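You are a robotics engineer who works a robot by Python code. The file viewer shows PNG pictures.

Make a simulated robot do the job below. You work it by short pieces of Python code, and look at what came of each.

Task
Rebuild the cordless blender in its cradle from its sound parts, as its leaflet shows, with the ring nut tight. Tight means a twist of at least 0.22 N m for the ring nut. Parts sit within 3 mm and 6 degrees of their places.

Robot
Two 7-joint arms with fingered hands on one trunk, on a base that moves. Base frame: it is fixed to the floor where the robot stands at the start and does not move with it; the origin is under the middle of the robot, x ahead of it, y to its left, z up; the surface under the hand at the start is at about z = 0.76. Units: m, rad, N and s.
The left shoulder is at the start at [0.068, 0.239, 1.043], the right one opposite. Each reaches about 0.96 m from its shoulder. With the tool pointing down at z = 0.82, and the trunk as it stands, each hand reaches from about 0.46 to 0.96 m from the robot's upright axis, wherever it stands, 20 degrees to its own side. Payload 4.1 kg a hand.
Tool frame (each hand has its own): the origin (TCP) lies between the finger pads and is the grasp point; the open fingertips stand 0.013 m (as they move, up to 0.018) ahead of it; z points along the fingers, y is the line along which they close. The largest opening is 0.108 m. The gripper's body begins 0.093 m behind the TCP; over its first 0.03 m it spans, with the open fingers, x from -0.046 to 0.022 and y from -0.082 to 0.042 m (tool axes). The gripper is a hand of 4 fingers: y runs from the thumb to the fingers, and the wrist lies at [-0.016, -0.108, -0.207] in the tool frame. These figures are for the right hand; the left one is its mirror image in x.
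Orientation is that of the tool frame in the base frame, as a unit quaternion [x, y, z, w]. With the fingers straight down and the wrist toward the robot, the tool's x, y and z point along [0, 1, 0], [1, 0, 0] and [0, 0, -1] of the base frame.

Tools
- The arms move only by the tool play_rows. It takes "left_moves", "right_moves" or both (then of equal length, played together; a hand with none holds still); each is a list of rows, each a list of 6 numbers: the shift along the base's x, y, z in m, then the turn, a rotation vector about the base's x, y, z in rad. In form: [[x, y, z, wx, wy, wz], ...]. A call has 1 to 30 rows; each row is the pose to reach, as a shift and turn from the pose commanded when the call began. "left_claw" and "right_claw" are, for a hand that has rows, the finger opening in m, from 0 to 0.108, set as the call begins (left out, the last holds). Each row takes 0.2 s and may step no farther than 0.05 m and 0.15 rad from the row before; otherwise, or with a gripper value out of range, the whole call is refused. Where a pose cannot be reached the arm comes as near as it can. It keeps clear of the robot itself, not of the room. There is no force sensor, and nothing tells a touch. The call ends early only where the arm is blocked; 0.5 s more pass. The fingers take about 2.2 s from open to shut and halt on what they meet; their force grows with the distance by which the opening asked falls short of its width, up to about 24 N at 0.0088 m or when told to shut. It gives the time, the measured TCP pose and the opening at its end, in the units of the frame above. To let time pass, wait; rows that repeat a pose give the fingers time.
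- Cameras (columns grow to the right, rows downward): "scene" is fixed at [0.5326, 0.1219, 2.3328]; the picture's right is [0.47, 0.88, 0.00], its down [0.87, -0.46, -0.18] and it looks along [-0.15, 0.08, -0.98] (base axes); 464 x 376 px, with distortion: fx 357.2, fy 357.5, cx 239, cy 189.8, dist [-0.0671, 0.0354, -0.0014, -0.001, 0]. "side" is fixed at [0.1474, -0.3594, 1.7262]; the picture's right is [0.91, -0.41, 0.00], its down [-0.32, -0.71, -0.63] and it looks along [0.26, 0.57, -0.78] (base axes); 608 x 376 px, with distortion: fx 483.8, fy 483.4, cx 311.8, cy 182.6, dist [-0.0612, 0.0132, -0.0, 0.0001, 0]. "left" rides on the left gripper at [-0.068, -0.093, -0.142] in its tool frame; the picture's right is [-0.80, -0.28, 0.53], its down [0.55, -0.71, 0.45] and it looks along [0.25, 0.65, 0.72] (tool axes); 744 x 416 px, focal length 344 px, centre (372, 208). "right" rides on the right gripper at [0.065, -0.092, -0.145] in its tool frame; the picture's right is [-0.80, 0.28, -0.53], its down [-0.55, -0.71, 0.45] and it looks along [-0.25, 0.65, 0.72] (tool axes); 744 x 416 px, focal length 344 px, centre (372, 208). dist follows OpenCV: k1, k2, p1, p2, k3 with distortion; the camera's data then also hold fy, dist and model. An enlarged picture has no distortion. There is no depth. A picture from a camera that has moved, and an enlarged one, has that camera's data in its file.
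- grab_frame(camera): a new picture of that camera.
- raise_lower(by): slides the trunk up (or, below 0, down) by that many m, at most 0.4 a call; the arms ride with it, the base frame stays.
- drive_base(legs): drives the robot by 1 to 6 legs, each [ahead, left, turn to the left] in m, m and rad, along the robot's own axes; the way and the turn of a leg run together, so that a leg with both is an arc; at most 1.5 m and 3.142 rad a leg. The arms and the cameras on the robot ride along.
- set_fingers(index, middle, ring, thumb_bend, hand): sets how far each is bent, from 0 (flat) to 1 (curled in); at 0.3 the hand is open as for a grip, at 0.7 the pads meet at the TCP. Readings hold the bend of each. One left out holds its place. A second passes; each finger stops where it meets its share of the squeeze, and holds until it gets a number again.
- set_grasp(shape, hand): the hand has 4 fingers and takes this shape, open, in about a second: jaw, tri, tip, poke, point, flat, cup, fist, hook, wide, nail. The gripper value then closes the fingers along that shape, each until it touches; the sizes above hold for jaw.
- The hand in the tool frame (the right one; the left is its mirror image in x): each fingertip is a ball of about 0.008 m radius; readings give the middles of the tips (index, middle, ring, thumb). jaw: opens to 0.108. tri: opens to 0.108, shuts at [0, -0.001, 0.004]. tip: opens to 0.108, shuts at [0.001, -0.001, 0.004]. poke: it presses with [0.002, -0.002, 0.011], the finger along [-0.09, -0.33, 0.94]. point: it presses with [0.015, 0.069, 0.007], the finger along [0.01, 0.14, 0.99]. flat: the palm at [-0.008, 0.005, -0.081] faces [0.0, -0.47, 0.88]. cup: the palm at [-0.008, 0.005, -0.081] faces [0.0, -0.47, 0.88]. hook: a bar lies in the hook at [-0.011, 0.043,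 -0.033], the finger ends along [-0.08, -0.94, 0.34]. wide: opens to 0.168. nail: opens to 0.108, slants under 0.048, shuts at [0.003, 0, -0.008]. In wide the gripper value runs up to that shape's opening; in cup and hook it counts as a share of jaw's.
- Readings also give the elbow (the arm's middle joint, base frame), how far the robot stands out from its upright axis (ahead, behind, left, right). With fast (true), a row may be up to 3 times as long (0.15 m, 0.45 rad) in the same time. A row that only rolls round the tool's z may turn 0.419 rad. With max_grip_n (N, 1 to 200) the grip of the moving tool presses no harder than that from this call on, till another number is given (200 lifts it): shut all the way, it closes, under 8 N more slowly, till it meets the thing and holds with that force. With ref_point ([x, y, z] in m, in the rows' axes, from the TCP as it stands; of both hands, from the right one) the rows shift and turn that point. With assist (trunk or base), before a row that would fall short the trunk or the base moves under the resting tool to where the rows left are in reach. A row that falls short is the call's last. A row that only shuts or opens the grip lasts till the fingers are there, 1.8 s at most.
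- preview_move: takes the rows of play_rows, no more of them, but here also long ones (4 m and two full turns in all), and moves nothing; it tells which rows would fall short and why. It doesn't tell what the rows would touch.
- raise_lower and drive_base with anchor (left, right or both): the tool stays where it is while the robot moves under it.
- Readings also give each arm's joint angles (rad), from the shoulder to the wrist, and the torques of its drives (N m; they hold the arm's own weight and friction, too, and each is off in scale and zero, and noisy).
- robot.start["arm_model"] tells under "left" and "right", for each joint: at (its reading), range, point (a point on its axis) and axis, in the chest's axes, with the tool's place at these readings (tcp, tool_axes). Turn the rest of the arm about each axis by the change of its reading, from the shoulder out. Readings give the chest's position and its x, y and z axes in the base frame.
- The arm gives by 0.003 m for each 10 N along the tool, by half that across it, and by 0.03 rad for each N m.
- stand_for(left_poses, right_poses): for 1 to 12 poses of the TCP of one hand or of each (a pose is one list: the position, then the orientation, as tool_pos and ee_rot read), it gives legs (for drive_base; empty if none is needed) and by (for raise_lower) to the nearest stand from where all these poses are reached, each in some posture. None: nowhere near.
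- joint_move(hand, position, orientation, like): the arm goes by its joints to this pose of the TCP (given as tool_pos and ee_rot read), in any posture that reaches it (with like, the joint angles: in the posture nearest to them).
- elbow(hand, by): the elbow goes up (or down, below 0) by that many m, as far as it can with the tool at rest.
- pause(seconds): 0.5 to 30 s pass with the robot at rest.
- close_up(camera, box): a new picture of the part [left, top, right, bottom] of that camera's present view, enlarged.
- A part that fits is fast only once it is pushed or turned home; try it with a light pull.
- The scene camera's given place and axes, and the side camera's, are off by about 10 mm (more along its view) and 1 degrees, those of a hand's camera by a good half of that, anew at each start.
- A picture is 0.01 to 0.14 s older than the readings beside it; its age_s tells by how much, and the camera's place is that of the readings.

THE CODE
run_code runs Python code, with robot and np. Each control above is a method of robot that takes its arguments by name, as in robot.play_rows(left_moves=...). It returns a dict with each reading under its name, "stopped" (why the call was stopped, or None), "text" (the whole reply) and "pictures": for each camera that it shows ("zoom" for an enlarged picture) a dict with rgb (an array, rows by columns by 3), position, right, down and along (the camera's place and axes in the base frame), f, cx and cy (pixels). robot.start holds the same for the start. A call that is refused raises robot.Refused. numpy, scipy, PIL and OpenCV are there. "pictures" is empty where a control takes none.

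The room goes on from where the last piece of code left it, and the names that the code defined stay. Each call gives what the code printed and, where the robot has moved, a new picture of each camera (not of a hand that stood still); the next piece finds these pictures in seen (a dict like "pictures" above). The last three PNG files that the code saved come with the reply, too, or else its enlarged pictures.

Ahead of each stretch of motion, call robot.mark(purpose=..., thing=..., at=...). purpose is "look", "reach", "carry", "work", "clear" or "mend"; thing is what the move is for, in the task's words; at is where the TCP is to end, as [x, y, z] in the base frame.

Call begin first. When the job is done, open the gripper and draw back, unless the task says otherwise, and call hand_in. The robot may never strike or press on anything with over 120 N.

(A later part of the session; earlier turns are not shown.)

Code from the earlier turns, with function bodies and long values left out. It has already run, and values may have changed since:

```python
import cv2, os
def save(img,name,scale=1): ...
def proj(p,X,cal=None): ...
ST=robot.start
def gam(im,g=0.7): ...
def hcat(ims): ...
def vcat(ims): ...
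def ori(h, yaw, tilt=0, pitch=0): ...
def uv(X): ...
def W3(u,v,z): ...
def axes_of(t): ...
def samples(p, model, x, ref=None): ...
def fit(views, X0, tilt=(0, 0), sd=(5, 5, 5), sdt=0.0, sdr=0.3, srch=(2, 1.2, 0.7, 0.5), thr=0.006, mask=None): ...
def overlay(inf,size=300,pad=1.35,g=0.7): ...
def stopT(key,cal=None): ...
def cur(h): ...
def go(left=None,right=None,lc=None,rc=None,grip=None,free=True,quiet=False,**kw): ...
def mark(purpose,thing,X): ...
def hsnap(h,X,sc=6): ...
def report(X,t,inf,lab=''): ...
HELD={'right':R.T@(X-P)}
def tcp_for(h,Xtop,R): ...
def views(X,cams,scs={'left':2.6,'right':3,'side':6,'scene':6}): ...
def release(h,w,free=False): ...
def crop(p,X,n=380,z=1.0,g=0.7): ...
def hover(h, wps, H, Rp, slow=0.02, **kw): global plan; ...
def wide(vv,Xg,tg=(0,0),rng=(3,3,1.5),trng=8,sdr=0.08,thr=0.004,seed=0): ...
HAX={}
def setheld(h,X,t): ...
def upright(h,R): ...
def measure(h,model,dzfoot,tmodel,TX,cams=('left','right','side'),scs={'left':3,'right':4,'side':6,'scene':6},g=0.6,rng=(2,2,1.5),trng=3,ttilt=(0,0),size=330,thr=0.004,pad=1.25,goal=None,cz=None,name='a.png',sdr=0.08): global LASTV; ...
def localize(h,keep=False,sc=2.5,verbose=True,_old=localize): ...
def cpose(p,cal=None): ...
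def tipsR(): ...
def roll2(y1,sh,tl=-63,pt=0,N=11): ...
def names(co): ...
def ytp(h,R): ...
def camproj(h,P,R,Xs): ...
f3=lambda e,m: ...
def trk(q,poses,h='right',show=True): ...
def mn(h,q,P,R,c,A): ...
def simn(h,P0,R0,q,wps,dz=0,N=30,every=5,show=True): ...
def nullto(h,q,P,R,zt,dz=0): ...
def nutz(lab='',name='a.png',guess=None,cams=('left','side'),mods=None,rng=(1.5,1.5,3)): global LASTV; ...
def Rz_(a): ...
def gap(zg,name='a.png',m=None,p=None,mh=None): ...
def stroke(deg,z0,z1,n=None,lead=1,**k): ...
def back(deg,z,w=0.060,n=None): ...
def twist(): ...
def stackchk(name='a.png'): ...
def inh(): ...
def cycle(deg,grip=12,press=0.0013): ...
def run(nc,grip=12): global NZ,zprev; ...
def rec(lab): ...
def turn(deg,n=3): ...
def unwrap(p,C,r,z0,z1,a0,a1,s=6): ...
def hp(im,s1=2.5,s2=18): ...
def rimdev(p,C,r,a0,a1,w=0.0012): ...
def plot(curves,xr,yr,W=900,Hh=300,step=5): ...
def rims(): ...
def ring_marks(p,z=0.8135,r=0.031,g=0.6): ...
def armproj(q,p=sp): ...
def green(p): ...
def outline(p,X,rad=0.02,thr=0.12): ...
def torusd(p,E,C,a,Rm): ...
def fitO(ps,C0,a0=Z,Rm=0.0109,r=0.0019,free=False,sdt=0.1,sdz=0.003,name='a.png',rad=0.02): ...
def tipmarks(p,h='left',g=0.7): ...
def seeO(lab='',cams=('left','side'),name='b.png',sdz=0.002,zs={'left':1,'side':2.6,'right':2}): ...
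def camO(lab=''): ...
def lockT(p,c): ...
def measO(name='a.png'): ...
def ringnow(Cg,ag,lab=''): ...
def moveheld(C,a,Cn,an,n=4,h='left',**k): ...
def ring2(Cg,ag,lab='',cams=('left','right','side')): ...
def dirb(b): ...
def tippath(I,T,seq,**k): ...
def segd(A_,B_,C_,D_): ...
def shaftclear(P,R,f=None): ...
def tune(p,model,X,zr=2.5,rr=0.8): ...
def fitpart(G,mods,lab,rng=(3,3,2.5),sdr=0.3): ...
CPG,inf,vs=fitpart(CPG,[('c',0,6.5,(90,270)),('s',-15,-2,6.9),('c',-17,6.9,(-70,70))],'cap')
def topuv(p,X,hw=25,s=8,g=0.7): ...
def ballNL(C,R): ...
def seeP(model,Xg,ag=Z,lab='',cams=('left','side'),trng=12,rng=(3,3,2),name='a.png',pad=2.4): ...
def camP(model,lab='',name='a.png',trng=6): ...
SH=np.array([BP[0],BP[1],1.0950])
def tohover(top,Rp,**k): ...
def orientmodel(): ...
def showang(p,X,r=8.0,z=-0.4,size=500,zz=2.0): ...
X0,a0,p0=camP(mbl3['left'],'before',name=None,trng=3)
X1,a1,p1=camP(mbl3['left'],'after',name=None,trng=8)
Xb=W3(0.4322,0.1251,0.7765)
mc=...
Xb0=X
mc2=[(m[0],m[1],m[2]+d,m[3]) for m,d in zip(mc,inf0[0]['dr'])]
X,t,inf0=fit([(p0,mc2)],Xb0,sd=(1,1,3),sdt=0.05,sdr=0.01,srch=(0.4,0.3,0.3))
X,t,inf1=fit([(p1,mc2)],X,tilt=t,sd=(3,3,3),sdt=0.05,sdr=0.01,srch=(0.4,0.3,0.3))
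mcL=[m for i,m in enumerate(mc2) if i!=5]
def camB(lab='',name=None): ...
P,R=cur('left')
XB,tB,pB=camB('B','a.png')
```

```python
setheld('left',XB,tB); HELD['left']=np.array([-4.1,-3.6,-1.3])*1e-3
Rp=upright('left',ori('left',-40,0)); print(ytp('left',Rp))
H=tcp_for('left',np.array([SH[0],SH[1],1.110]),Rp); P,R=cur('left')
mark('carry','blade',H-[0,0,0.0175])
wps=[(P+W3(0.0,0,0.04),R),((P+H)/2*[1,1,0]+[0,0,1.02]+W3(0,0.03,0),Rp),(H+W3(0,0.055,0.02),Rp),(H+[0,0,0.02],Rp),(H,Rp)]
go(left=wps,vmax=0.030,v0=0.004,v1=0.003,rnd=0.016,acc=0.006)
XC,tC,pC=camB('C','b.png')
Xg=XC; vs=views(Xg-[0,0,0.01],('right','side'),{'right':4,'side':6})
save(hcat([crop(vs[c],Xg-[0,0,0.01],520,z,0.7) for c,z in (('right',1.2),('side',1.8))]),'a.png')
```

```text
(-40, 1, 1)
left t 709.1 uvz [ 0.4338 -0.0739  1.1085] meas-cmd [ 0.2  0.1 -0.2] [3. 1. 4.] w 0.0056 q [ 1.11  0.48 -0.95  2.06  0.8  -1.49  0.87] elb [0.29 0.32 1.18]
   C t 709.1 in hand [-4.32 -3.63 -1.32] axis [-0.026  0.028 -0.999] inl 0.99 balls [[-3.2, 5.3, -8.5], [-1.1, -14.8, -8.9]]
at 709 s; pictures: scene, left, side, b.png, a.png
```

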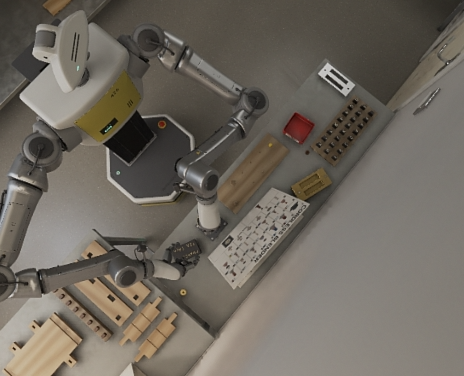

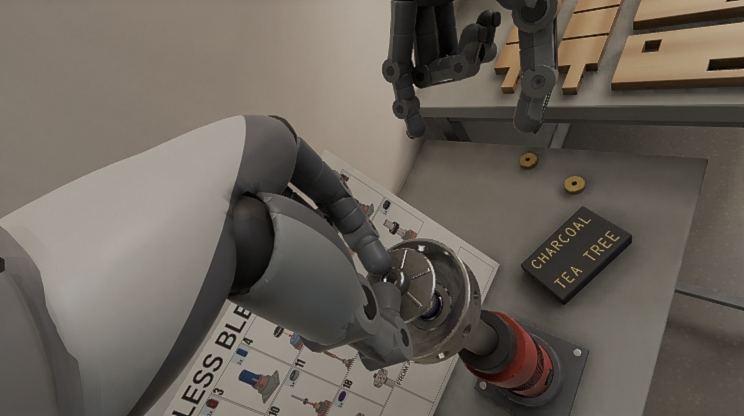

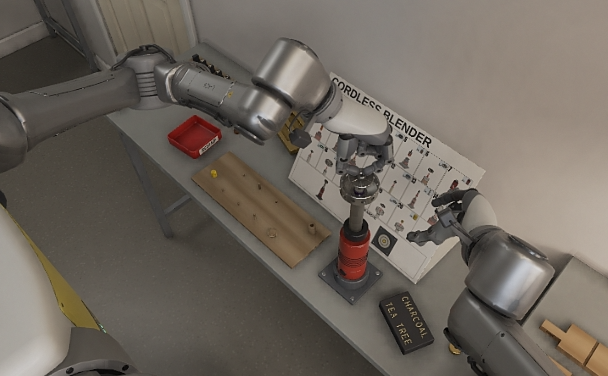

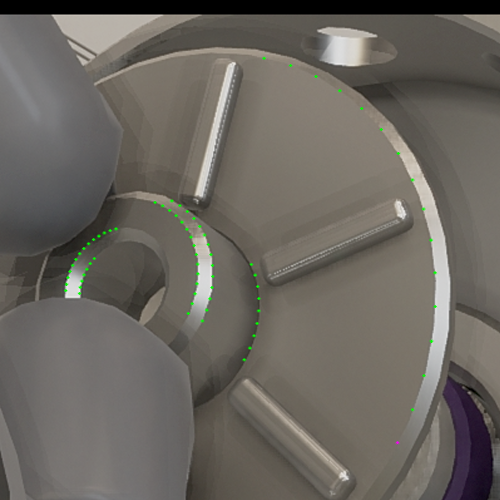

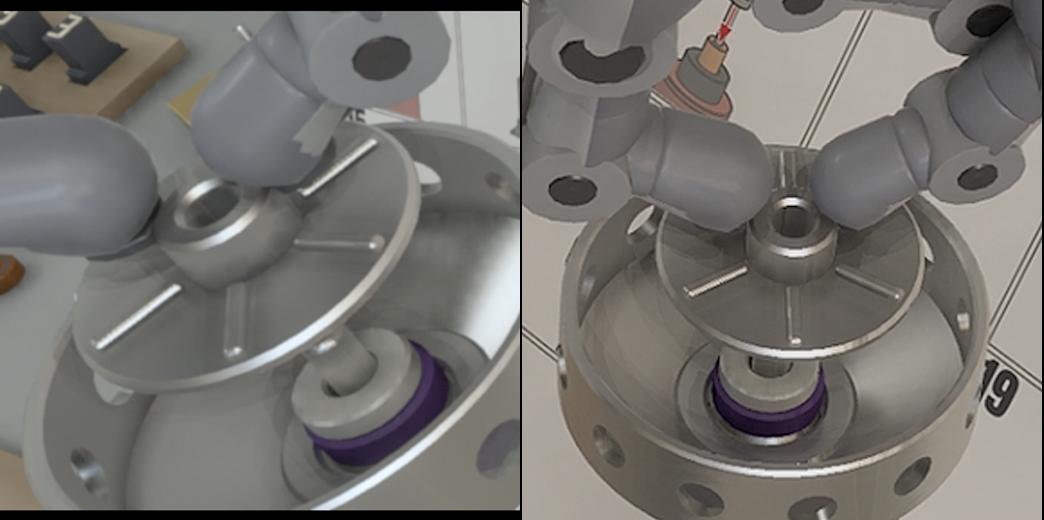

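```python
mbH={'left':mcL,
 'side':[('c',-0.8,3.4,(120,240)),('c',0,4.1,(-70,70)),('c',-7.5,20.43,(-90,90)),('c',-8.7,21.0,(-95,95)),('s',-6,-2.5,7.0)],
 'right':[('c',-0.8,3.4,(160,240)),('c',-0.9,6.96,(-70,10)),('c',-7.5,20.43,(-80,90)),('c',-8.7,21.0,(-90,90))]}
mshT3={'left':[('c',-6.9,32.1,(60,150))],'right':[('c',-6.9,32.1,(-70,30)),('c',-30.2,14.25,(240,300)),('c',-19.6,8.0,(-90,90)),('s',-19,-14,2.95)],
       'side':[('c',-6.9,32.1,(-80,80)),('c',-30.2,14.25,(-100,100)),('c',-19.6,8.0,(-80,80))]}
setheld('left',XC,tC)
X,t=measure('left',mbH,-0.009,mshT3,SH,cams=('right','side'),scs={'left':4,'right':3.6,'side':6},trng=3,cz=1.093,size=560,pad=1.1)
print((HELD['left']*1e3).round(1),HAX['left'].round(3))
vs2=LASTV
X2,t2,inf=wide([(vs2[c],mbH[c]) for c in vs2],X,t,rng=(1.5,1.5,1.5),trng=2,sdr=0.1); report(X2,t2,inf,'unlocked'); print('left cam:',uv(XC))
```

```text
lock right [-0.8 -0.1 -0.2] 0.58;  lock side [-0.6  0.  -0.1] 0.68;
held uvz [ 0.4287 -0.0762  1.1114] tilt deg uv [0.15 0.48] [('right', 0.85, [-0.05, 0.09, -0.06, 0.03]), ('side', 0.82, [-0.0, -0.17, -0.15, -0.13, 0.01])]
FOOT - TARGET mm [ 0.54 -1.38  7.35]  vs guess [ 0.5 -1.3  1.5] [0.  1.5]
[-5.  -2.4 -2.8] [-0.002  0.02  -1.   ]
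unlocked uvz [ 0.4282 -0.076   1.111 ] tilt deg uv [-1.    0.83] [('right', 0.8, [-0.02, 0.16, 0.1, -0.07]), ('side', 0.77, [0.01, -0.27, -0.2, -0.18, 0.01])]
left cam: [ 0.4283 -0.0749  1.1098]
at 709 s; pictures: a.png
```

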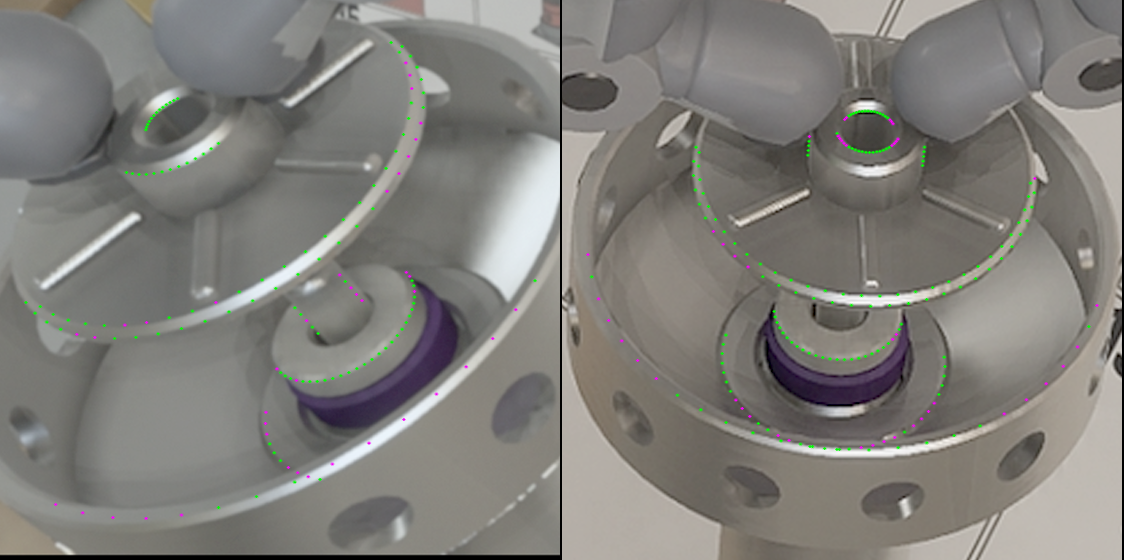

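```python
localize('left',verbose=False)
pL=hsnap('left',np.array([SH[0],SH[1],1.088]),3.2)
im=gam(pL['rgb'],0.6).copy()
for z,r,col in ((-6.9,32.1,(255,0,0)),(-30.2,14.25,(0,255,0)),(-23.6,9.05,(0,255,255))):
    for a0 in range(0,360,15):
        Pp,_,_=samples(pL,[('c',z,r,(a0-0.1,a0+0.1))],np.r_[SH,0,0,0]); q=proj(pL,Pp).mean(0)
        cv2.circle(im,(int(round(q[0])),int(round(q[1]))),1,col,-1)
        if a0%30==0: cv2.putText(im,str(a0),(int(q[0])+3,int(q[1])),0,0.35,col,1,cv2.LINE_AA)
save(cv2.resize(im,None,fx=2,fy=2,interpolation=cv2.INTER_CUBIC),'a.png')
```

```text
at 709 s; pictures: a.png
```

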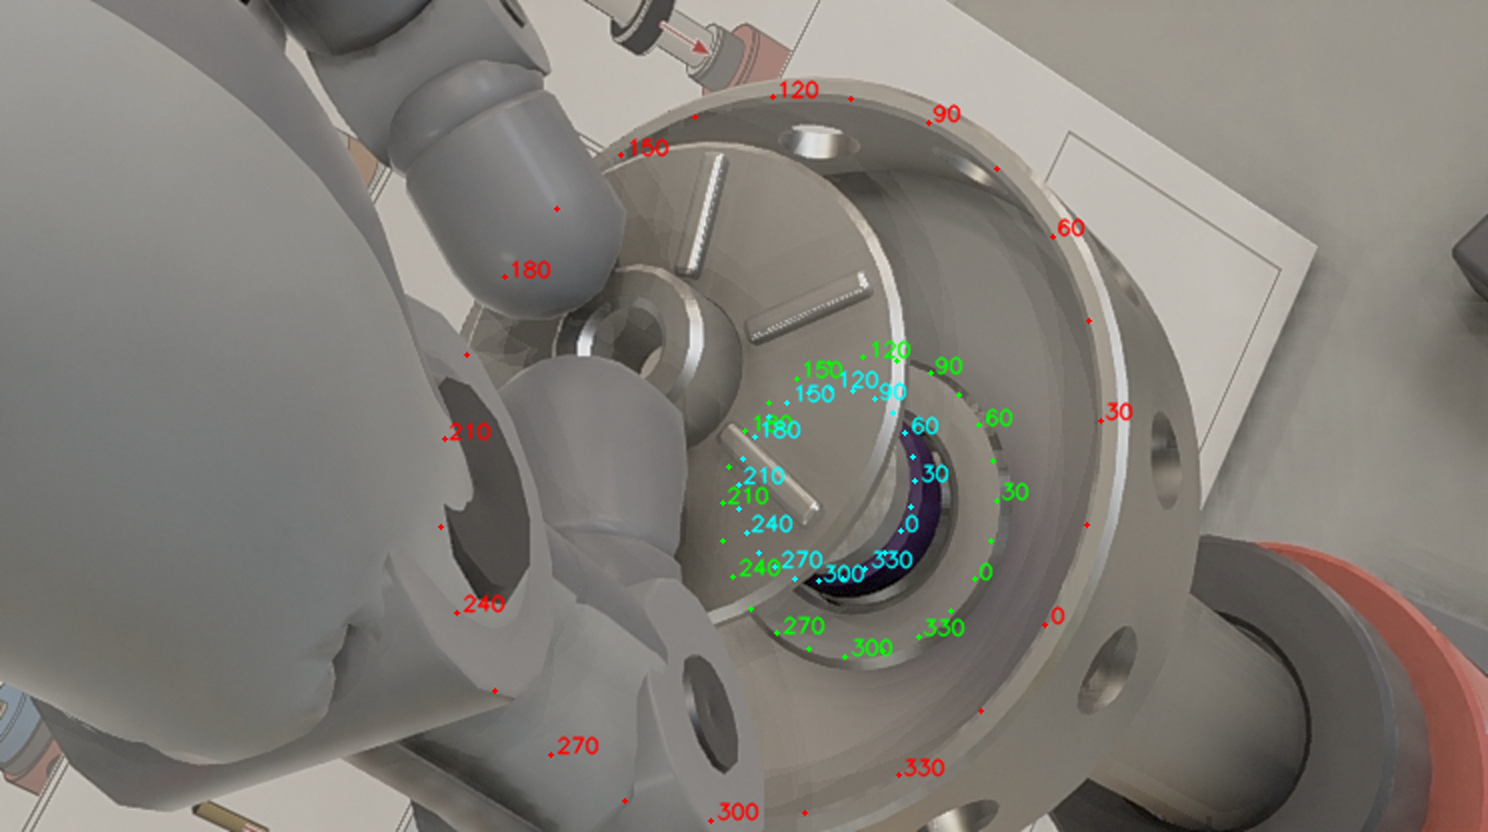

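```python
mshT3['left']=[('c',-6.9,31.9,(-40,145)),('c',-30.2,14.25,(-95,90))]
X,t=measure('left',mbH,-0.009,mshT3,SH,cams=('left','right','side'),scs={'left':3.2,'right':3.6,'side':6},trng=3,cz=1.090,size=500,pad=1.1)
print((HELD['left']*1e3).round(1),HAX['left'].round(3))
for c in('left',):
    X1,t1,inf=fit([(LASTV[c],mshT3[c])],SH,sd=(1,1,0.3),srch=(1.5,0.8,0.5,0.4),sdr=0.3); report(X1,t1,inf,'bell by left')
    X1,t1,inf=fit([(LASTV[c],mbH[c])],XC,tilt=tC,sd=(2,2,2),sdt=0.02,srch=(1.0,0.6,0.4,0.3),sdr=0.01); report(X1,t1,inf,'blade by left')
```

```text
lock left [-0.5  0.1  0.5] 0.77;  lock right [-0.8 -0.1 -0.2] 0.55;  lock side [-0.7 -0.1 -0.1] 0.68;
held uvz [ 0.4288 -0.076   1.1113] tilt deg uv [-0.75  0.46] [('left', 0.43, [0.04, 0.14, 0.02, 0.08, 0.07, -0.0]), ('right', 0.83, [-0.05, 0.07, -0.0, -0.05]), ('side', 0.78, [-0.03, -0.17, -0.12, -0.12, 0.03])]
FOOT - TARGET mm [ 0.75 -1.27  7.27]  vs guess [-0.3  0.7 -0.1] [-0.8 -0.5]
[-4.7 -3.1 -2.8] [-0.015  0.009 -1.   ]
bell by left uvz [ 0.428  -0.0748  1.0953] tilt deg uv [0. 0.] [('left', 0.85, [0.36, 0.27])]
blade by left uvz [ 0.4286 -0.0755  1.1099] tilt deg uv [-0.4  -0.82] [('left', 0.93, [-0.0, 0.0, 0.0, -0.0, 0.0, -0.0])]
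at 709 s; pictures: a.png
```

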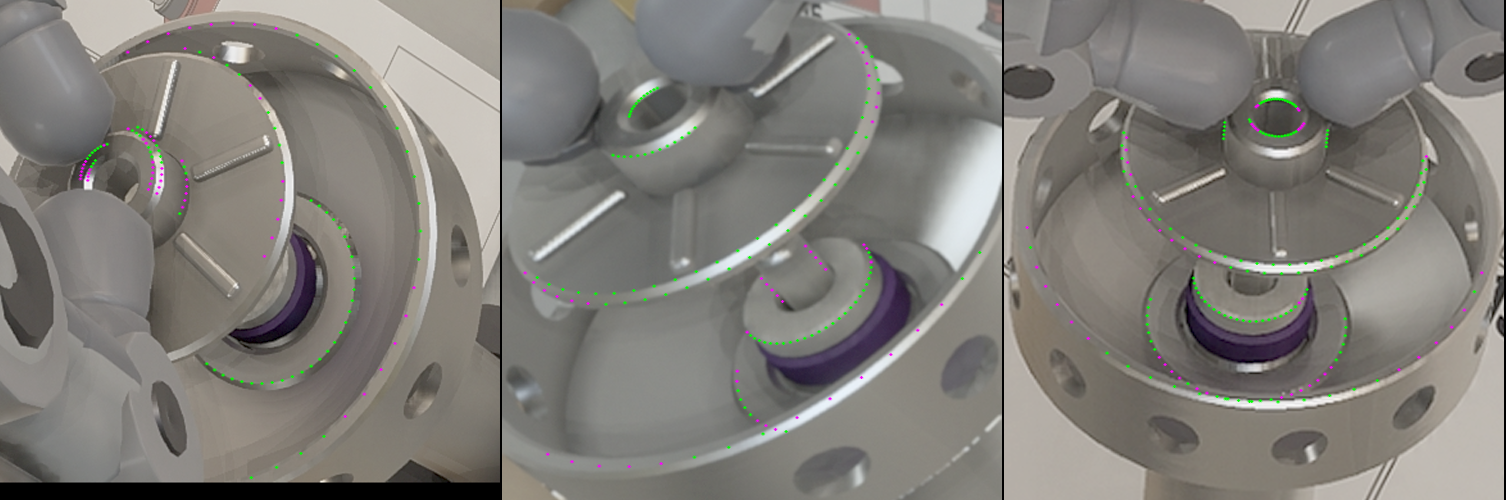

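```python
def mB(cz=1.088,lab=''):
    P,R=stopT(('left',ST['t']))
    HELD['left']=np.array([-4.6,-3.2,-2.0])*1e-3; HAX['left']=np.array([-0.02,0.02,-1.0]); HAX['left']/=np.linalg.norm(HAX['left'])
    X,t=measure('left',mbH,-0.009,mshT3,SH,cams=('right','side'),scs={'left':3.2,'right':3.6,'side':6},trng=4,cz=cz,size=500,pad=1.1,name='a.png')
    localize('left',verbose=False); p=hsnap('left',np.array([SH[0],SH[1],cz]),3.2)
    X1,t1,inf1=fit([(p,mshT3['left'])],SH,sd=(1,1,0.3),srch=(1.5,0.8,0.5,0.4),sdr=0.3); report(X1,t1,inf1,'bell by left')
    X2,t2,inf=wide([(p,mcL)],X,t,rng=(2,2,2),trng=4,sdr=0.01); X2,t2,inf=fit([(p,mcL)],X2,tilt=t2,sd=(2,2,2),sdt=0.03,srch=(0.5,0.4,0.3),sdr=0.01); report(X2,t2,inf,'blade by left')
    P,R=stopT(('left',ST['t']))
    print('left: foot-bell',(uv(X2-0.009*axes_of(t2)[2]-X1)*1e3).round(2),'in hand',(R.T@(X2-P)*1e3).round(1),(R.T@axes_of(t2)[2]).round(3),(np.array(ST['left_fingertips'])[[0,3]]*1e3).round(1).tolist())
    inf[0]['u']=np.vstack([inf[0]['u'],inf1[0]['u']]); inf[0]['inl']=np.r_[inf[0]['inl'],inf1[0]['inl']]; save(overlay(inf[0],500,1.1,0.6),'b.png')
    return X,t
P,R=cur('left')
go(left=[(P+W3(-0.0006,0.0009,-0.0042),R)],vmax=0.003,v0=0.0015,v1=0.0015,acc=0.002,free=False)
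X,t=mB()
```

```text
left t 709.8 uvz [ 0.4332 -0.073   1.1043] meas-cmd [ 1.  -0.7  0.7] [ 0. -0.  1.] w 0.0056 q [ 1.11  0.48 -0.96  2.06  0.79 -1.49  0.87] elb [0.29 0.32 1.17]
  lock right [-0.7  0.1 -0.3] 0.65;  lock side [-0.6  0.  -0.1] 0.65;
held uvz [ 0.429  -0.0744  1.107 ] tilt deg uv [-0.96  0.36] [('right', 0.86, [-0.05, 0.04, 0.01, -0.09]), ('side', 0.82, [-0.09, -0.14, -0.1, -0.08, 0.03])]
FOOT - TARGET mm [0.93 0.37 3.01]  vs guess [0.1 0.7 0. ] [-0.7  0.5]
bell by left uvz [ 0.4282 -0.0752  1.0952] tilt deg uv [ 0. -0.] [('left', 0.88, [0.2, 0.45])]
blade by left uvz [ 0.429  -0.0747  1.1056] tilt deg uv [-1.34  1.48] [('left', 0.99, [-0.0, 0.0, 0.0, -0.0, 0.0, -0.0])]
left: foot-bell [1.02 0.29 1.44] in hand [-4.2 -3.4 -0.9] [-0.007 -0.01  -1.   ] [[-3.2, 5.3, -8.5], [-1.1, -14.8, -8.9]]
at 710 s; pictures: scene, left, side, a.png, b.png
```

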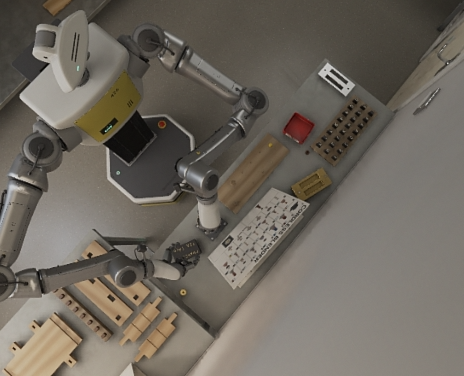

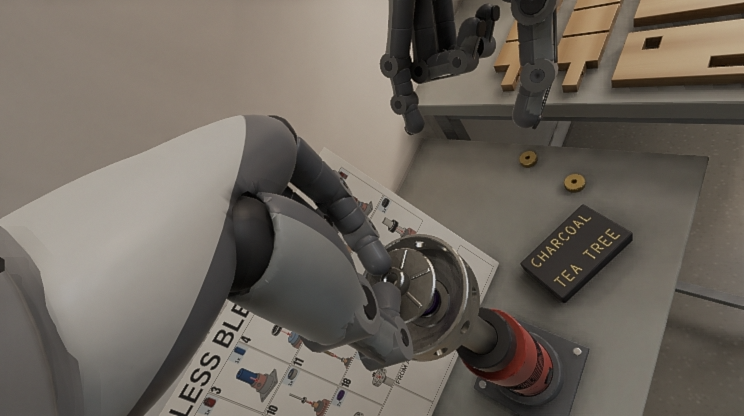

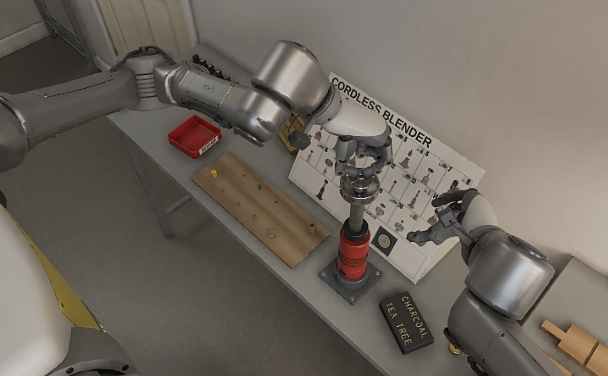

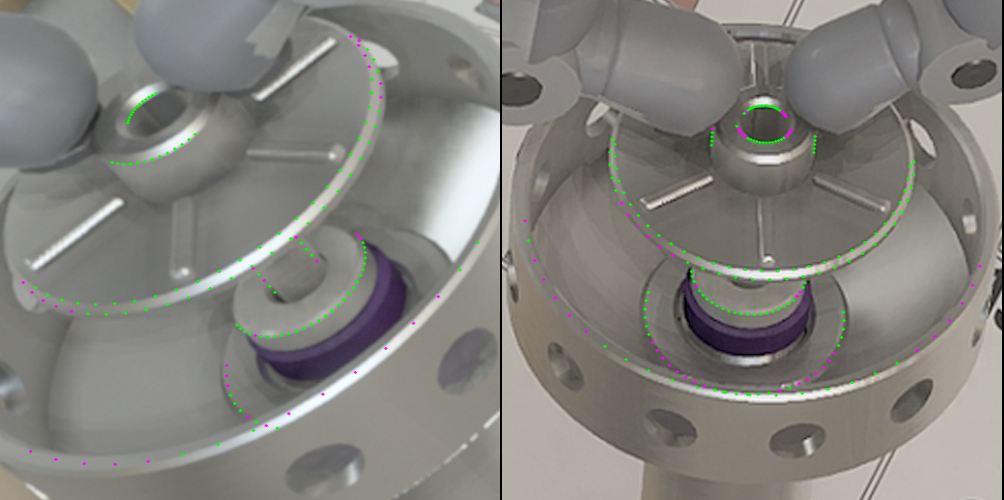

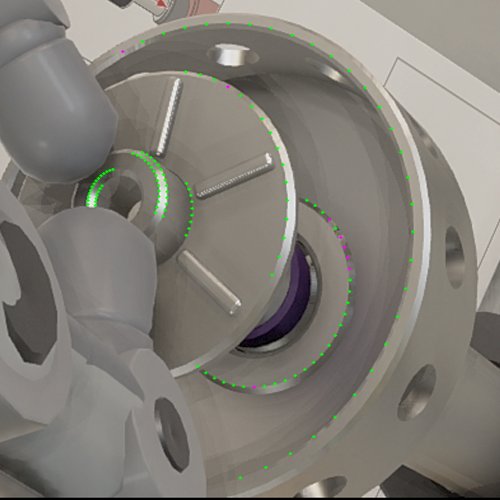

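```python
P,R=cur('left')
go(left=[(P+W3(-0.0009,-0.0001,-0.0004),R),(P+W3(-0.0009,-0.0001,-0.0055),R)],vmax=0.0018,v0=0.001,v1=0.0015,acc=0.002,rnd=0.0005,free=False)
X,t=mB(1.087)
```

```text
left t 711.0 uvz [ 0.4323 -0.0731  1.0988] meas-cmd [ 0.7 -0.5  0.5] [-1. -0. -1.] w 0.0044 q [ 1.1   0.48 -0.96  2.06  0.78 -1.48  0.87] elb [0.29 0.32 1.17]
  lock right [-0.6  0.5  0.1] 0.62;  lock side [-0.3 -0.4 -0. ] 0.58;
held uvz [ 0.4291 -0.0733  1.1004] tilt deg uv [ 3.56 -3.87] [('right', 0.9, [-0.08, 0.05, 0.11, 0.11]), ('side', 0.86, [0.02, -0.22, -0.13, -0.14, -0.03])]
FOOT - TARGET mm [ 0.34  2.14 -3.58]  vs guess [ 1.5  1.7 -0.9] [ 5.1 -1.9]
bell by left uvz [ 0.4282 -0.075   1.0952] tilt deg uv [0. 0.] [('left', 0.83, [0.23, 0.47])]
blade by left uvz [ 0.4284 -0.0745  1.1008] tilt deg uv [ 3.28 -2.36] [('left', 0.95, [-0.0, 0.0, 0.0, -0.0, 0.0, -0.0])]
left: foot-bell [-0.31  0.88 -3.41] in hand [-3.9 -2.5 -0.9] [-0.008  0.094 -0.996] [[-3.2, 7.1, -6.1], [-1.1, -14.8, -8.9]]
at 711 s; pictures: scene, left, side, a.png, b.png
```

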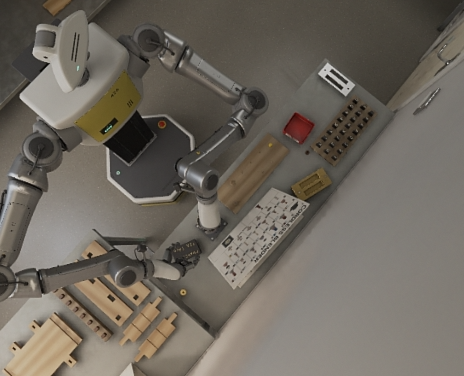

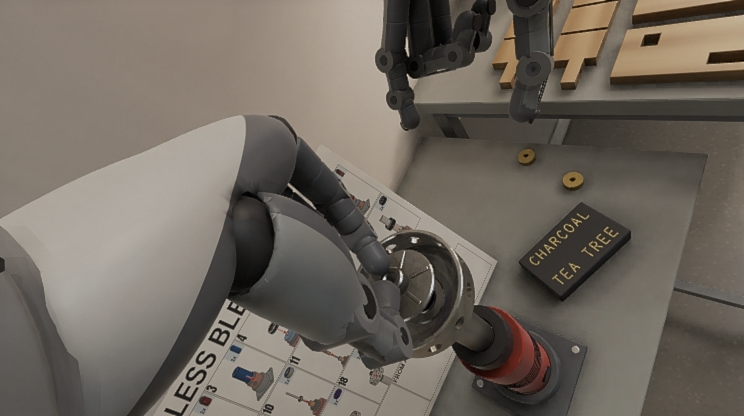

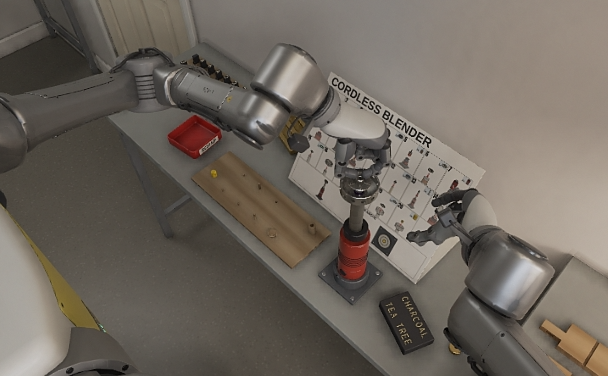

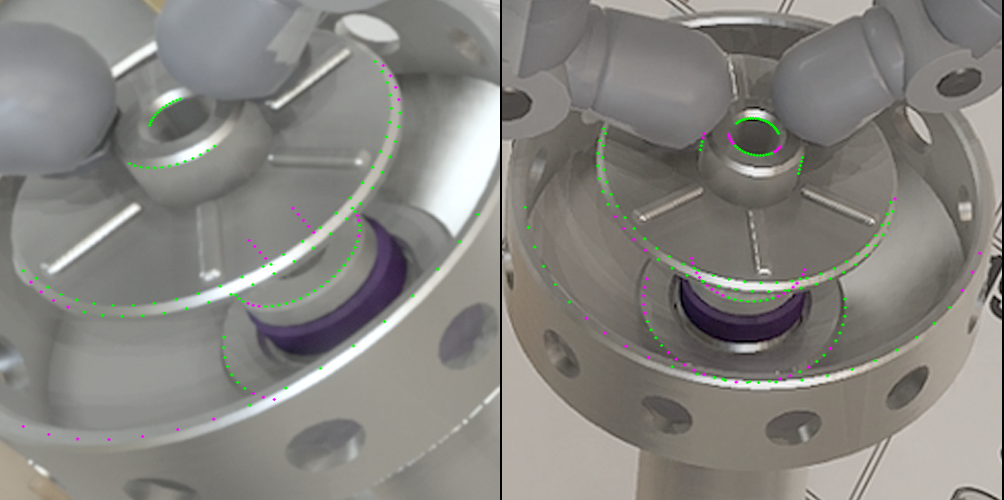

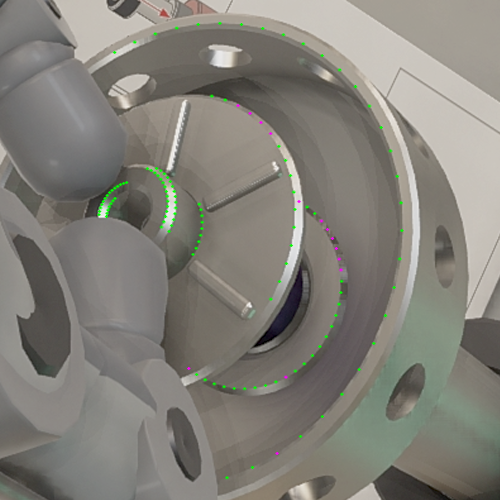

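```python
P,R=cur('left')
go(left=[(P+W3(-0.0001,-0.0007,-0.002),R),(P+W3(-0.0002,-0.0007,-0.0075),R)],vmax=0.003,v0=0.0015,v1=0.0015,acc=0.002,rnd=0.001,free=False)
X,t=mB(1.085)
```

```text
left t 712.3 uvz [ 0.4321 -0.0738  1.0913] meas-cmd [ 0.1 -0.6  1. ] [ 0. -1.  0.] w 0.0038 q [ 1.09  0.48 -0.97  2.06  0.76 -1.48  0.87] elb [0.28 0.32 1.17]
  lock right [-0.1  0.2 -0. ] 0.24;  lock side [-0.2 -0.4 -0. ] 0.38;
held uvz [ 0.4272 -0.0746  1.0932] tilt deg uv [-2.38 -1.67] [('right', 0.83, [-0.16, 0.17, 0.05, 0.01]), ('side', 0.61, [0.06, -0.28, -0.15, -0.04, -0.01])]
FOOT - TARGET mm [ -0.61   0.5  -10.77]  vs guess [ 0.4  1.3 -1.1] [-1.2 -1.9]
bell by left uvz [ 0.4283 -0.075   1.0952] tilt deg uv [-0. -0.] [('left', 0.8, [0.3, 0.58])]
blade by left uvz [ 0.4269 -0.0753  1.0932] tilt deg uv [-1.67  0.31] [('left', 0.87, [-0.0, 0.0, -0.0, 0.0, 0.0, -0.0])]
left: foot-bell [ -1.12  -0.42 -11.03] in hand [-4.  -3.6 -1.1] [-0.027 -0.001 -1.   ] [[-2.8, 6.0, -6.3], [-0.8, -14.7, -8.4]]
at 712 s; pictures: scene, left, side, a.png, b.png
```

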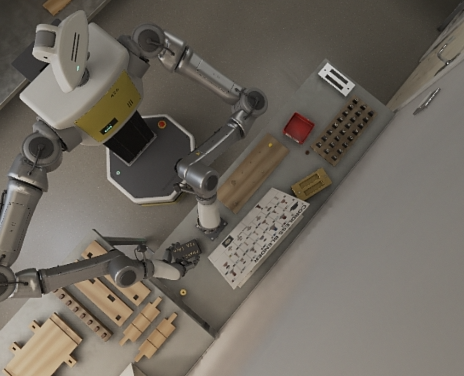

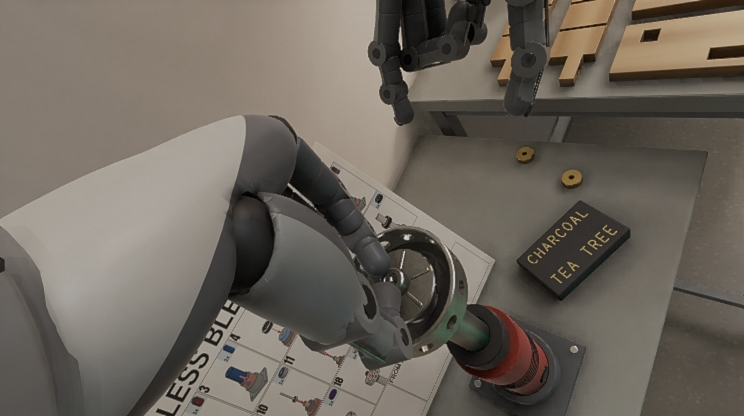

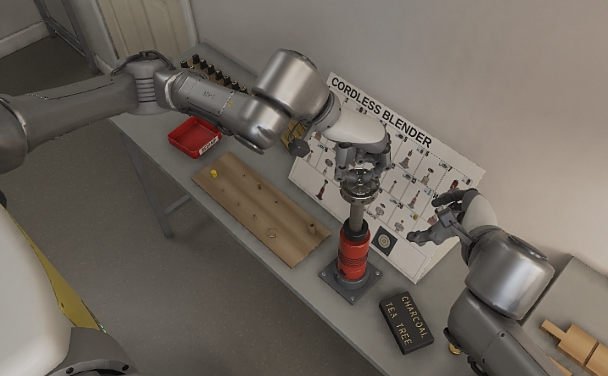

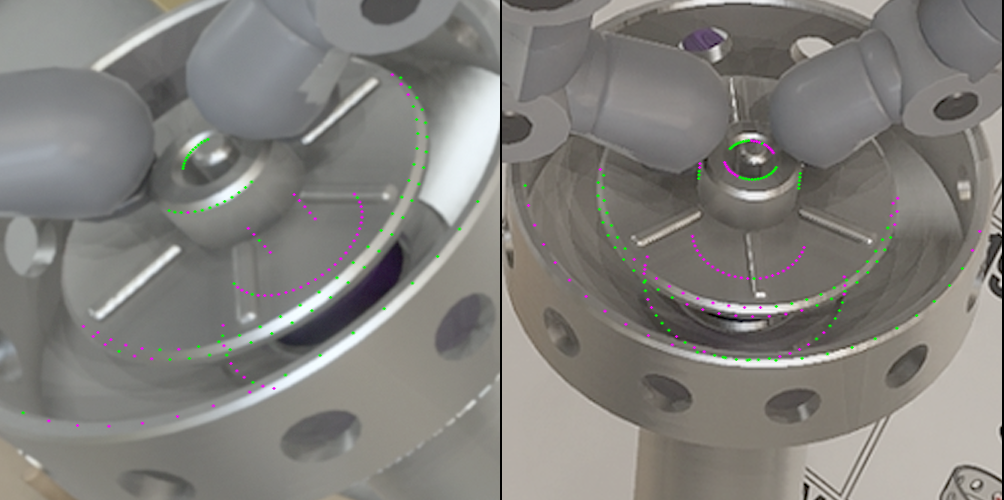

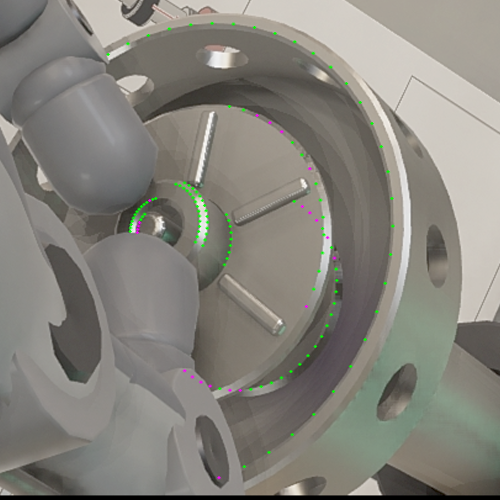

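```python
P,R=cur('left'); mark('clear','blade',P+[0,0,0.025])
release('left',0.014)
C=np.array([SH[0],SH[1],1.084]); vs=views(C,('right','side','left'),{'right':4,'side':6,'left':3.2})
save(hcat([crop(vs[c],C,480,z,0.7) for c,z in (('right',1.1),('side',1.8),('left',1.1))]),'a.png')
mbP={'side':mbH['side'][1:],'right':mbH['right'][1:],'left':[m for i,m in enumerate(mcL) if i not in(2,3)]}
X,t,inf=wide([(vs[c],mbP[c]) for c in vs],np.array([SH[0]-0.0003,SH[1],1.087]),(0,0),rng=(1.5,1.5,6),trng=6,sdr=0.08); report(X,t,inf,'blade')
save(hcat([overlay(i,400,1.2,0.7) for i in inf]),'b.png')
```

```text
left t 713.6 uvz [ 0.4321 -0.0738  1.0913] meas-cmd [-0.1 -0.6  1.2] [ 0. -1. -1.] w 0.0139 q [ 1.09  0.48 -0.97  2.06  0.77 -1.48  0.87] elb [0.28 0.32 1.17]
blade uvz [ 0.4287 -0.0744  1.0847] tilt deg uv [0.7  0.92] [('right', 0.38, [-0.06, 0.08, 0.14]), ('side', 0.82, [-0.02, -0.09, 0.0, -0.04]), ('left', 0.94, [0.04, 0.07, -0.01, -0.03])]
at 714 s; pictures: scene, left, side, a.png, b.png
```

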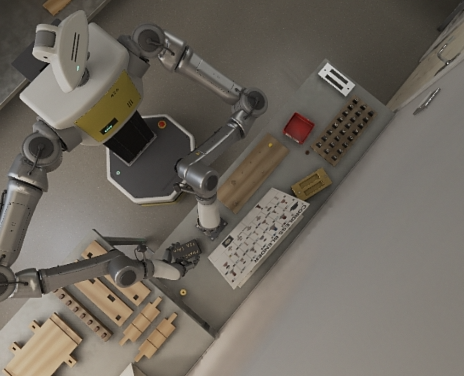

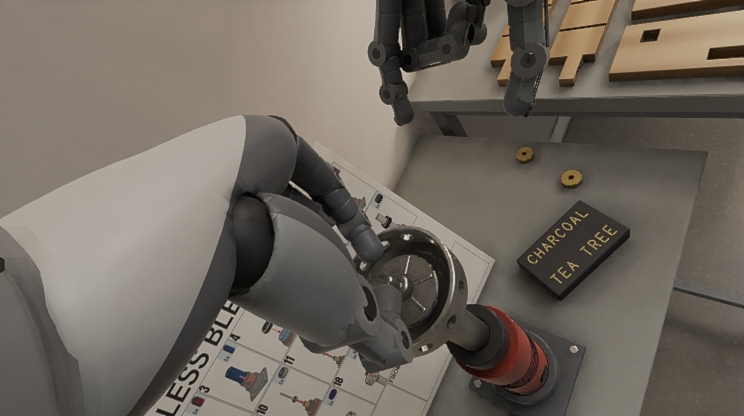

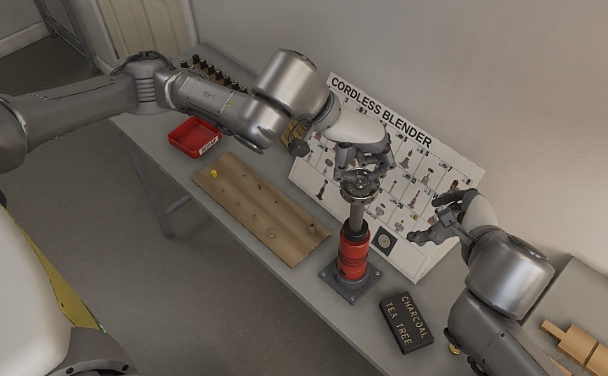

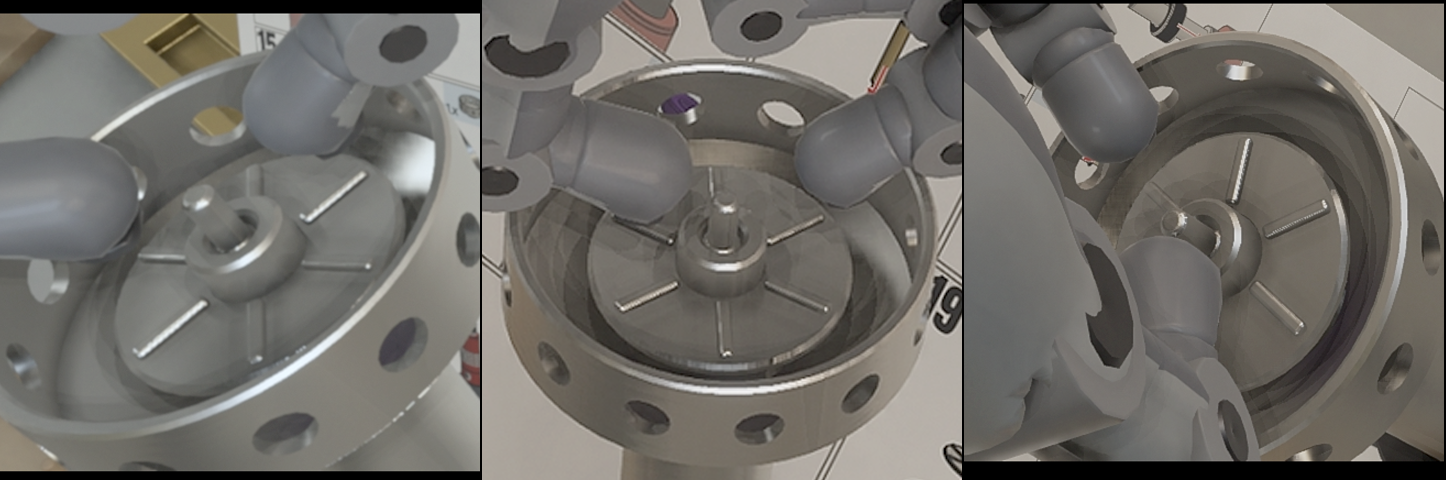

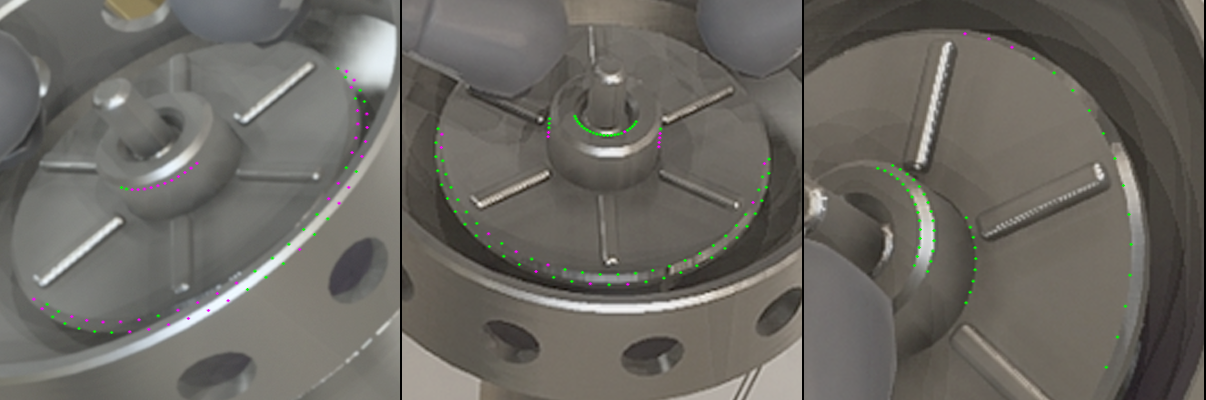

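```python
a=robot.close_up(camera='side',box=[340,190,440,262])['pictures']['zoom']['rgb']
b=robot.close_up(camera='side',box=[385,160,485,232])['pictures']['zoom']['rgb']
c=robot.close_up(camera='left',box=[260,290,480,416])['pictures']['zoom']['rgb']
save(vcat([hcat([gam(a,0.7),gam(b,0.7)]),gam(c,0.7)]),'a.png')
vs=views(CPG,('side','right','scene'),{'side':6,'right':6,'scene':6})
save(hcat([crop(vs[c],CPG-[0,0,0.007],400,z,0.7) for c,z in (('side',6),('right',5),('scene',8))]),'b.png')
```

```text
at 714 s; pictures: a.png, b.png
```

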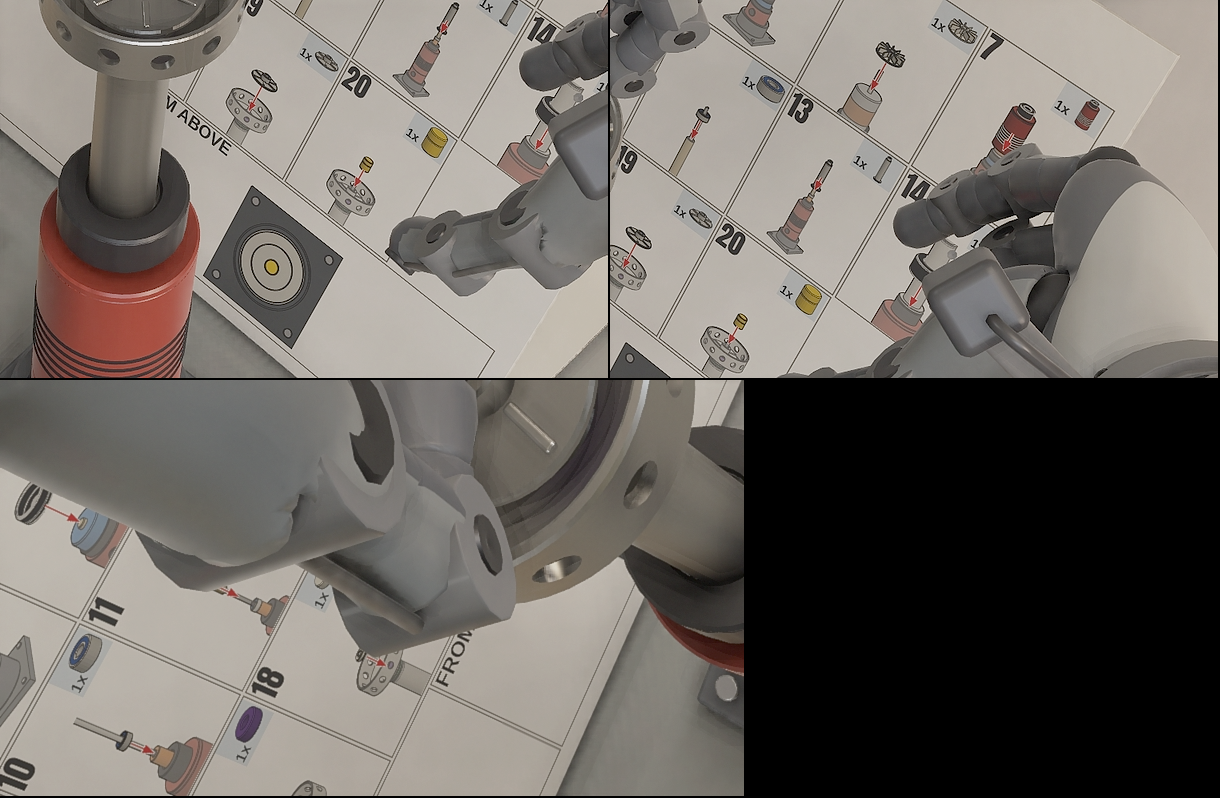

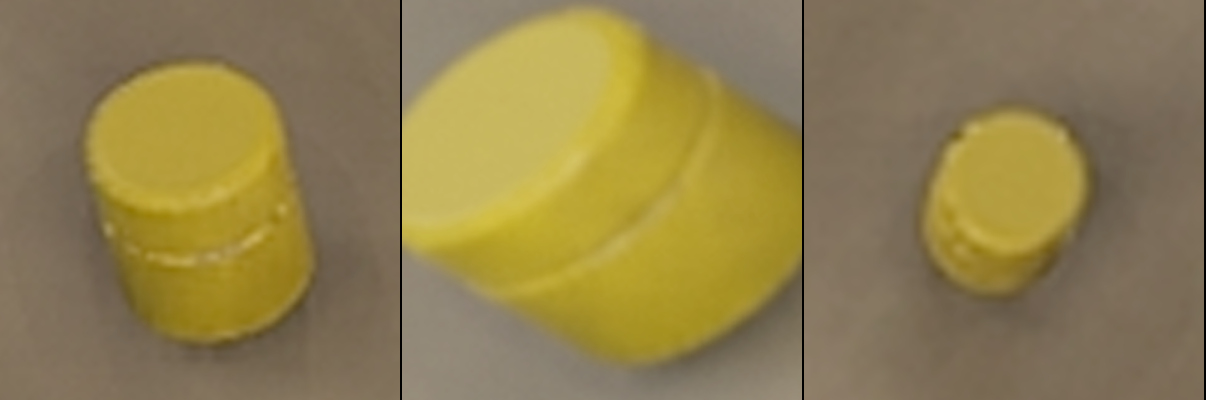

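```python
mcap=[('c',-0.7,6.8,(100,260)),('s',-13,-2,6.8),('c',-14.6,6.8,(-70,70))]
mm={'side':mcap,'right':mcap,'scene':[('c',-0.5,6.7,(100,260)),('c',-14.6,6.8,(-70,70))]}
vs=views(CPG-[0,0,0.007],('side','right','scene'),{'side':6,'right':6,'scene':6})
for cams in (('side','scene'),('side','right','scene')):
    X,t,inf=wide([(vs[c],mm[c]) for c in cams],CPG,(0,0),rng=(2,2,2),trng=0,sdr=0.3); report(X,t,inf,'cap')
save(hcat([overlay(i,350,1.4,0.7) for i in inf]),'a.png')
RC=ori('left',-38,0); Hc=ballNL(np.array([CPG[0],CPG[1],0.800]),RC); P,R=cur('left')
_=simn('left',P,R,np.array(ST['left_joint angles']),[(P+[0,0,0.02],R),(P+W3(0,0.06,0.03),R),(Hc+[0,0,0.12]+W3(0,-0.05,0),RC),(Hc+[0,0,0.04],RC),(Hc,RC)],every=5)
```

```text
cap uvz [0.3971 0.3709 0.7836] tilt deg uv [0. 0.] [('side', 1.0, [0.18, -0.02, 0.27]), ('scene', 0.98, [-0.05, 0.06])]
cap uvz [0.3971 0.3708 0.7842] tilt deg uv [ 0. -0.] [('side', 0.99, [-0.1, -0.02, 0.51]), ('right', 0.6, [0.98, 0.62, 0.61]), ('scene', 0.98, [-0.1, 0.11])]
[ 0.431 -0.009  1.117] (-40, 1, 1) m0.36 [ 1.05  0.63 -0.87  2.16  0.88 -1.48  0.81] elb [0.27 0.38 1.18] fore [0.3  0.07 1.29] wr [0.36 0.08 1.32] leaf 0.193 top 0.624
[0.421 0.092 1.055] (-39, 0, 1) m0.26 [ 0.82  0.84 -0.83  2.25  0.85 -1.33  0.68] elb [0.2  0.46 1.15] fore [0.29 0.16 1.24] wr [0.35 0.18 1.26] leaf 0.174 top 0.664
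[0.411 0.193 0.992] (-39, 0, 1) m0.27 [ 0.59  1.04 -0.77  2.24  0.86 -1.11  0.51] elb [0.11 0.53 1.15] fore [0.28 0.25 1.18] wr [0.34 0.27 1.2 ] leaf 0.154 top 0.717
[0.401 0.294 0.929] (-38, 0, 0) m0.38 [ 0.39  1.19 -0.73  2.13  0.94 -0.86  0.3 ] elb [0.05 0.57 1.17] fore [0.27 0.33 1.12] wr [0.33 0.37 1.14] leaf 0.138 top 0.780
[0.398 0.363 0.845] (-38, 0, 0) m0.59 [ 0.3   1.19 -0.77  1.92  1.03 -0.64  0.06] elb [0.02 0.57 1.16] fore [0.28 0.39 1.05] wr [0.32 0.44 1.05] leaf 0.135 top 0.819
[0.398 0.372 0.791] (-38, 0, 0) m0.72 [ 0.29  1.12 -0.82  1.79  1.03 -0.57 -0.03] elb [0.03 0.56 1.13] fore [0.28 0.4  1.  ] wr [0.32 0.45 1.  ] leaf 0.123 top 0.817
at 714 s; pictures: a.png
```

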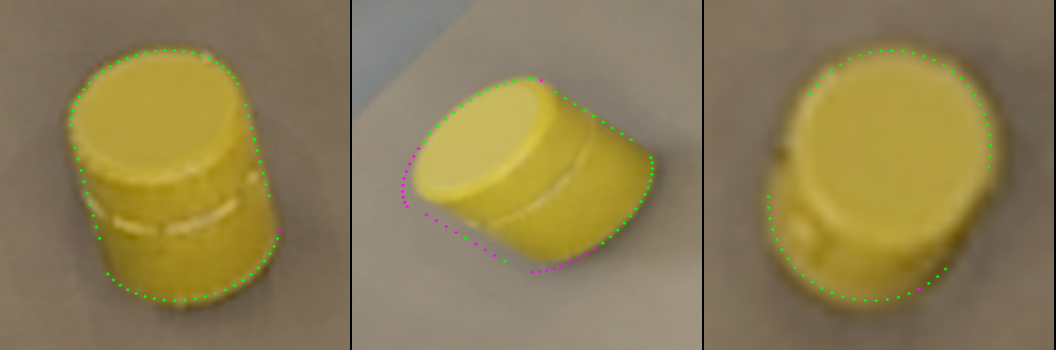

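```python
P,R=cur('left')
go(left=[(P+[0,0,0.016],R),(P+W3(0,0.018,0.028),R)],vmax=0.016,v0=0.004,v1=0.016,acc=0.008,rnd=0.008)
mark('reach','yellow cap',Hc-[0,0,0.021])
P,R=cur('left')
hover('left',[(P+W3(0,0.05,0.0),R),(Hc+[0,0,0.12]+W3(0,-0.05,0),RC)],Hc,RC,slow=0.015,lc=0.026,v0=0.016)
mcapL=[('c',-0.7,6.8,(100,260)),('s',-13,-2,6.8),('c',-14.6,6.8,(-10,70))]
X,a=seeP({'left':mcapL,'side':mcap},CPG,lab='cap',cams=('left','side'),trng=0.01,pad=2.0)
```

```text
left t 714.7 uvz [ 0.4325 -0.056   1.1193] meas-cmd [ 0.8 -0.4 -0.1] [-3. -0.  2.] w 0.0138 q [ 1.11  0.52 -0.92  2.09  0.83 -1.51  0.86] elb [0.29 0.33 1.18]
left t 719.9 uvz [0.3964 0.3711 0.7923] meas-cmd [-1.6 -0.9  1. ] [ 0.  3. -6.] w 0.0237 q [ 0.28  1.12 -0.81  1.82  1.01 -0.58 -0.01] elb [0.02 0.56 1.13]
no leaflet
cap uvz [0.3974 0.3711 0.7837] tilt deg uv [ 0.96 -0.34] [('left', 0.67, [0.08, 0.03, -0.02]), ('side', 0.79, [-0.01, -0.02, 0.06])]
   in hand [0.7 0.8 8.5] [ 0.005  0.014 -1.   ] rel balls [ 1.3  0.6 15.7] dist 42.2 ball z [0.799, 0.7998]
at 720 s; pictures: scene, left, side, a.png
```

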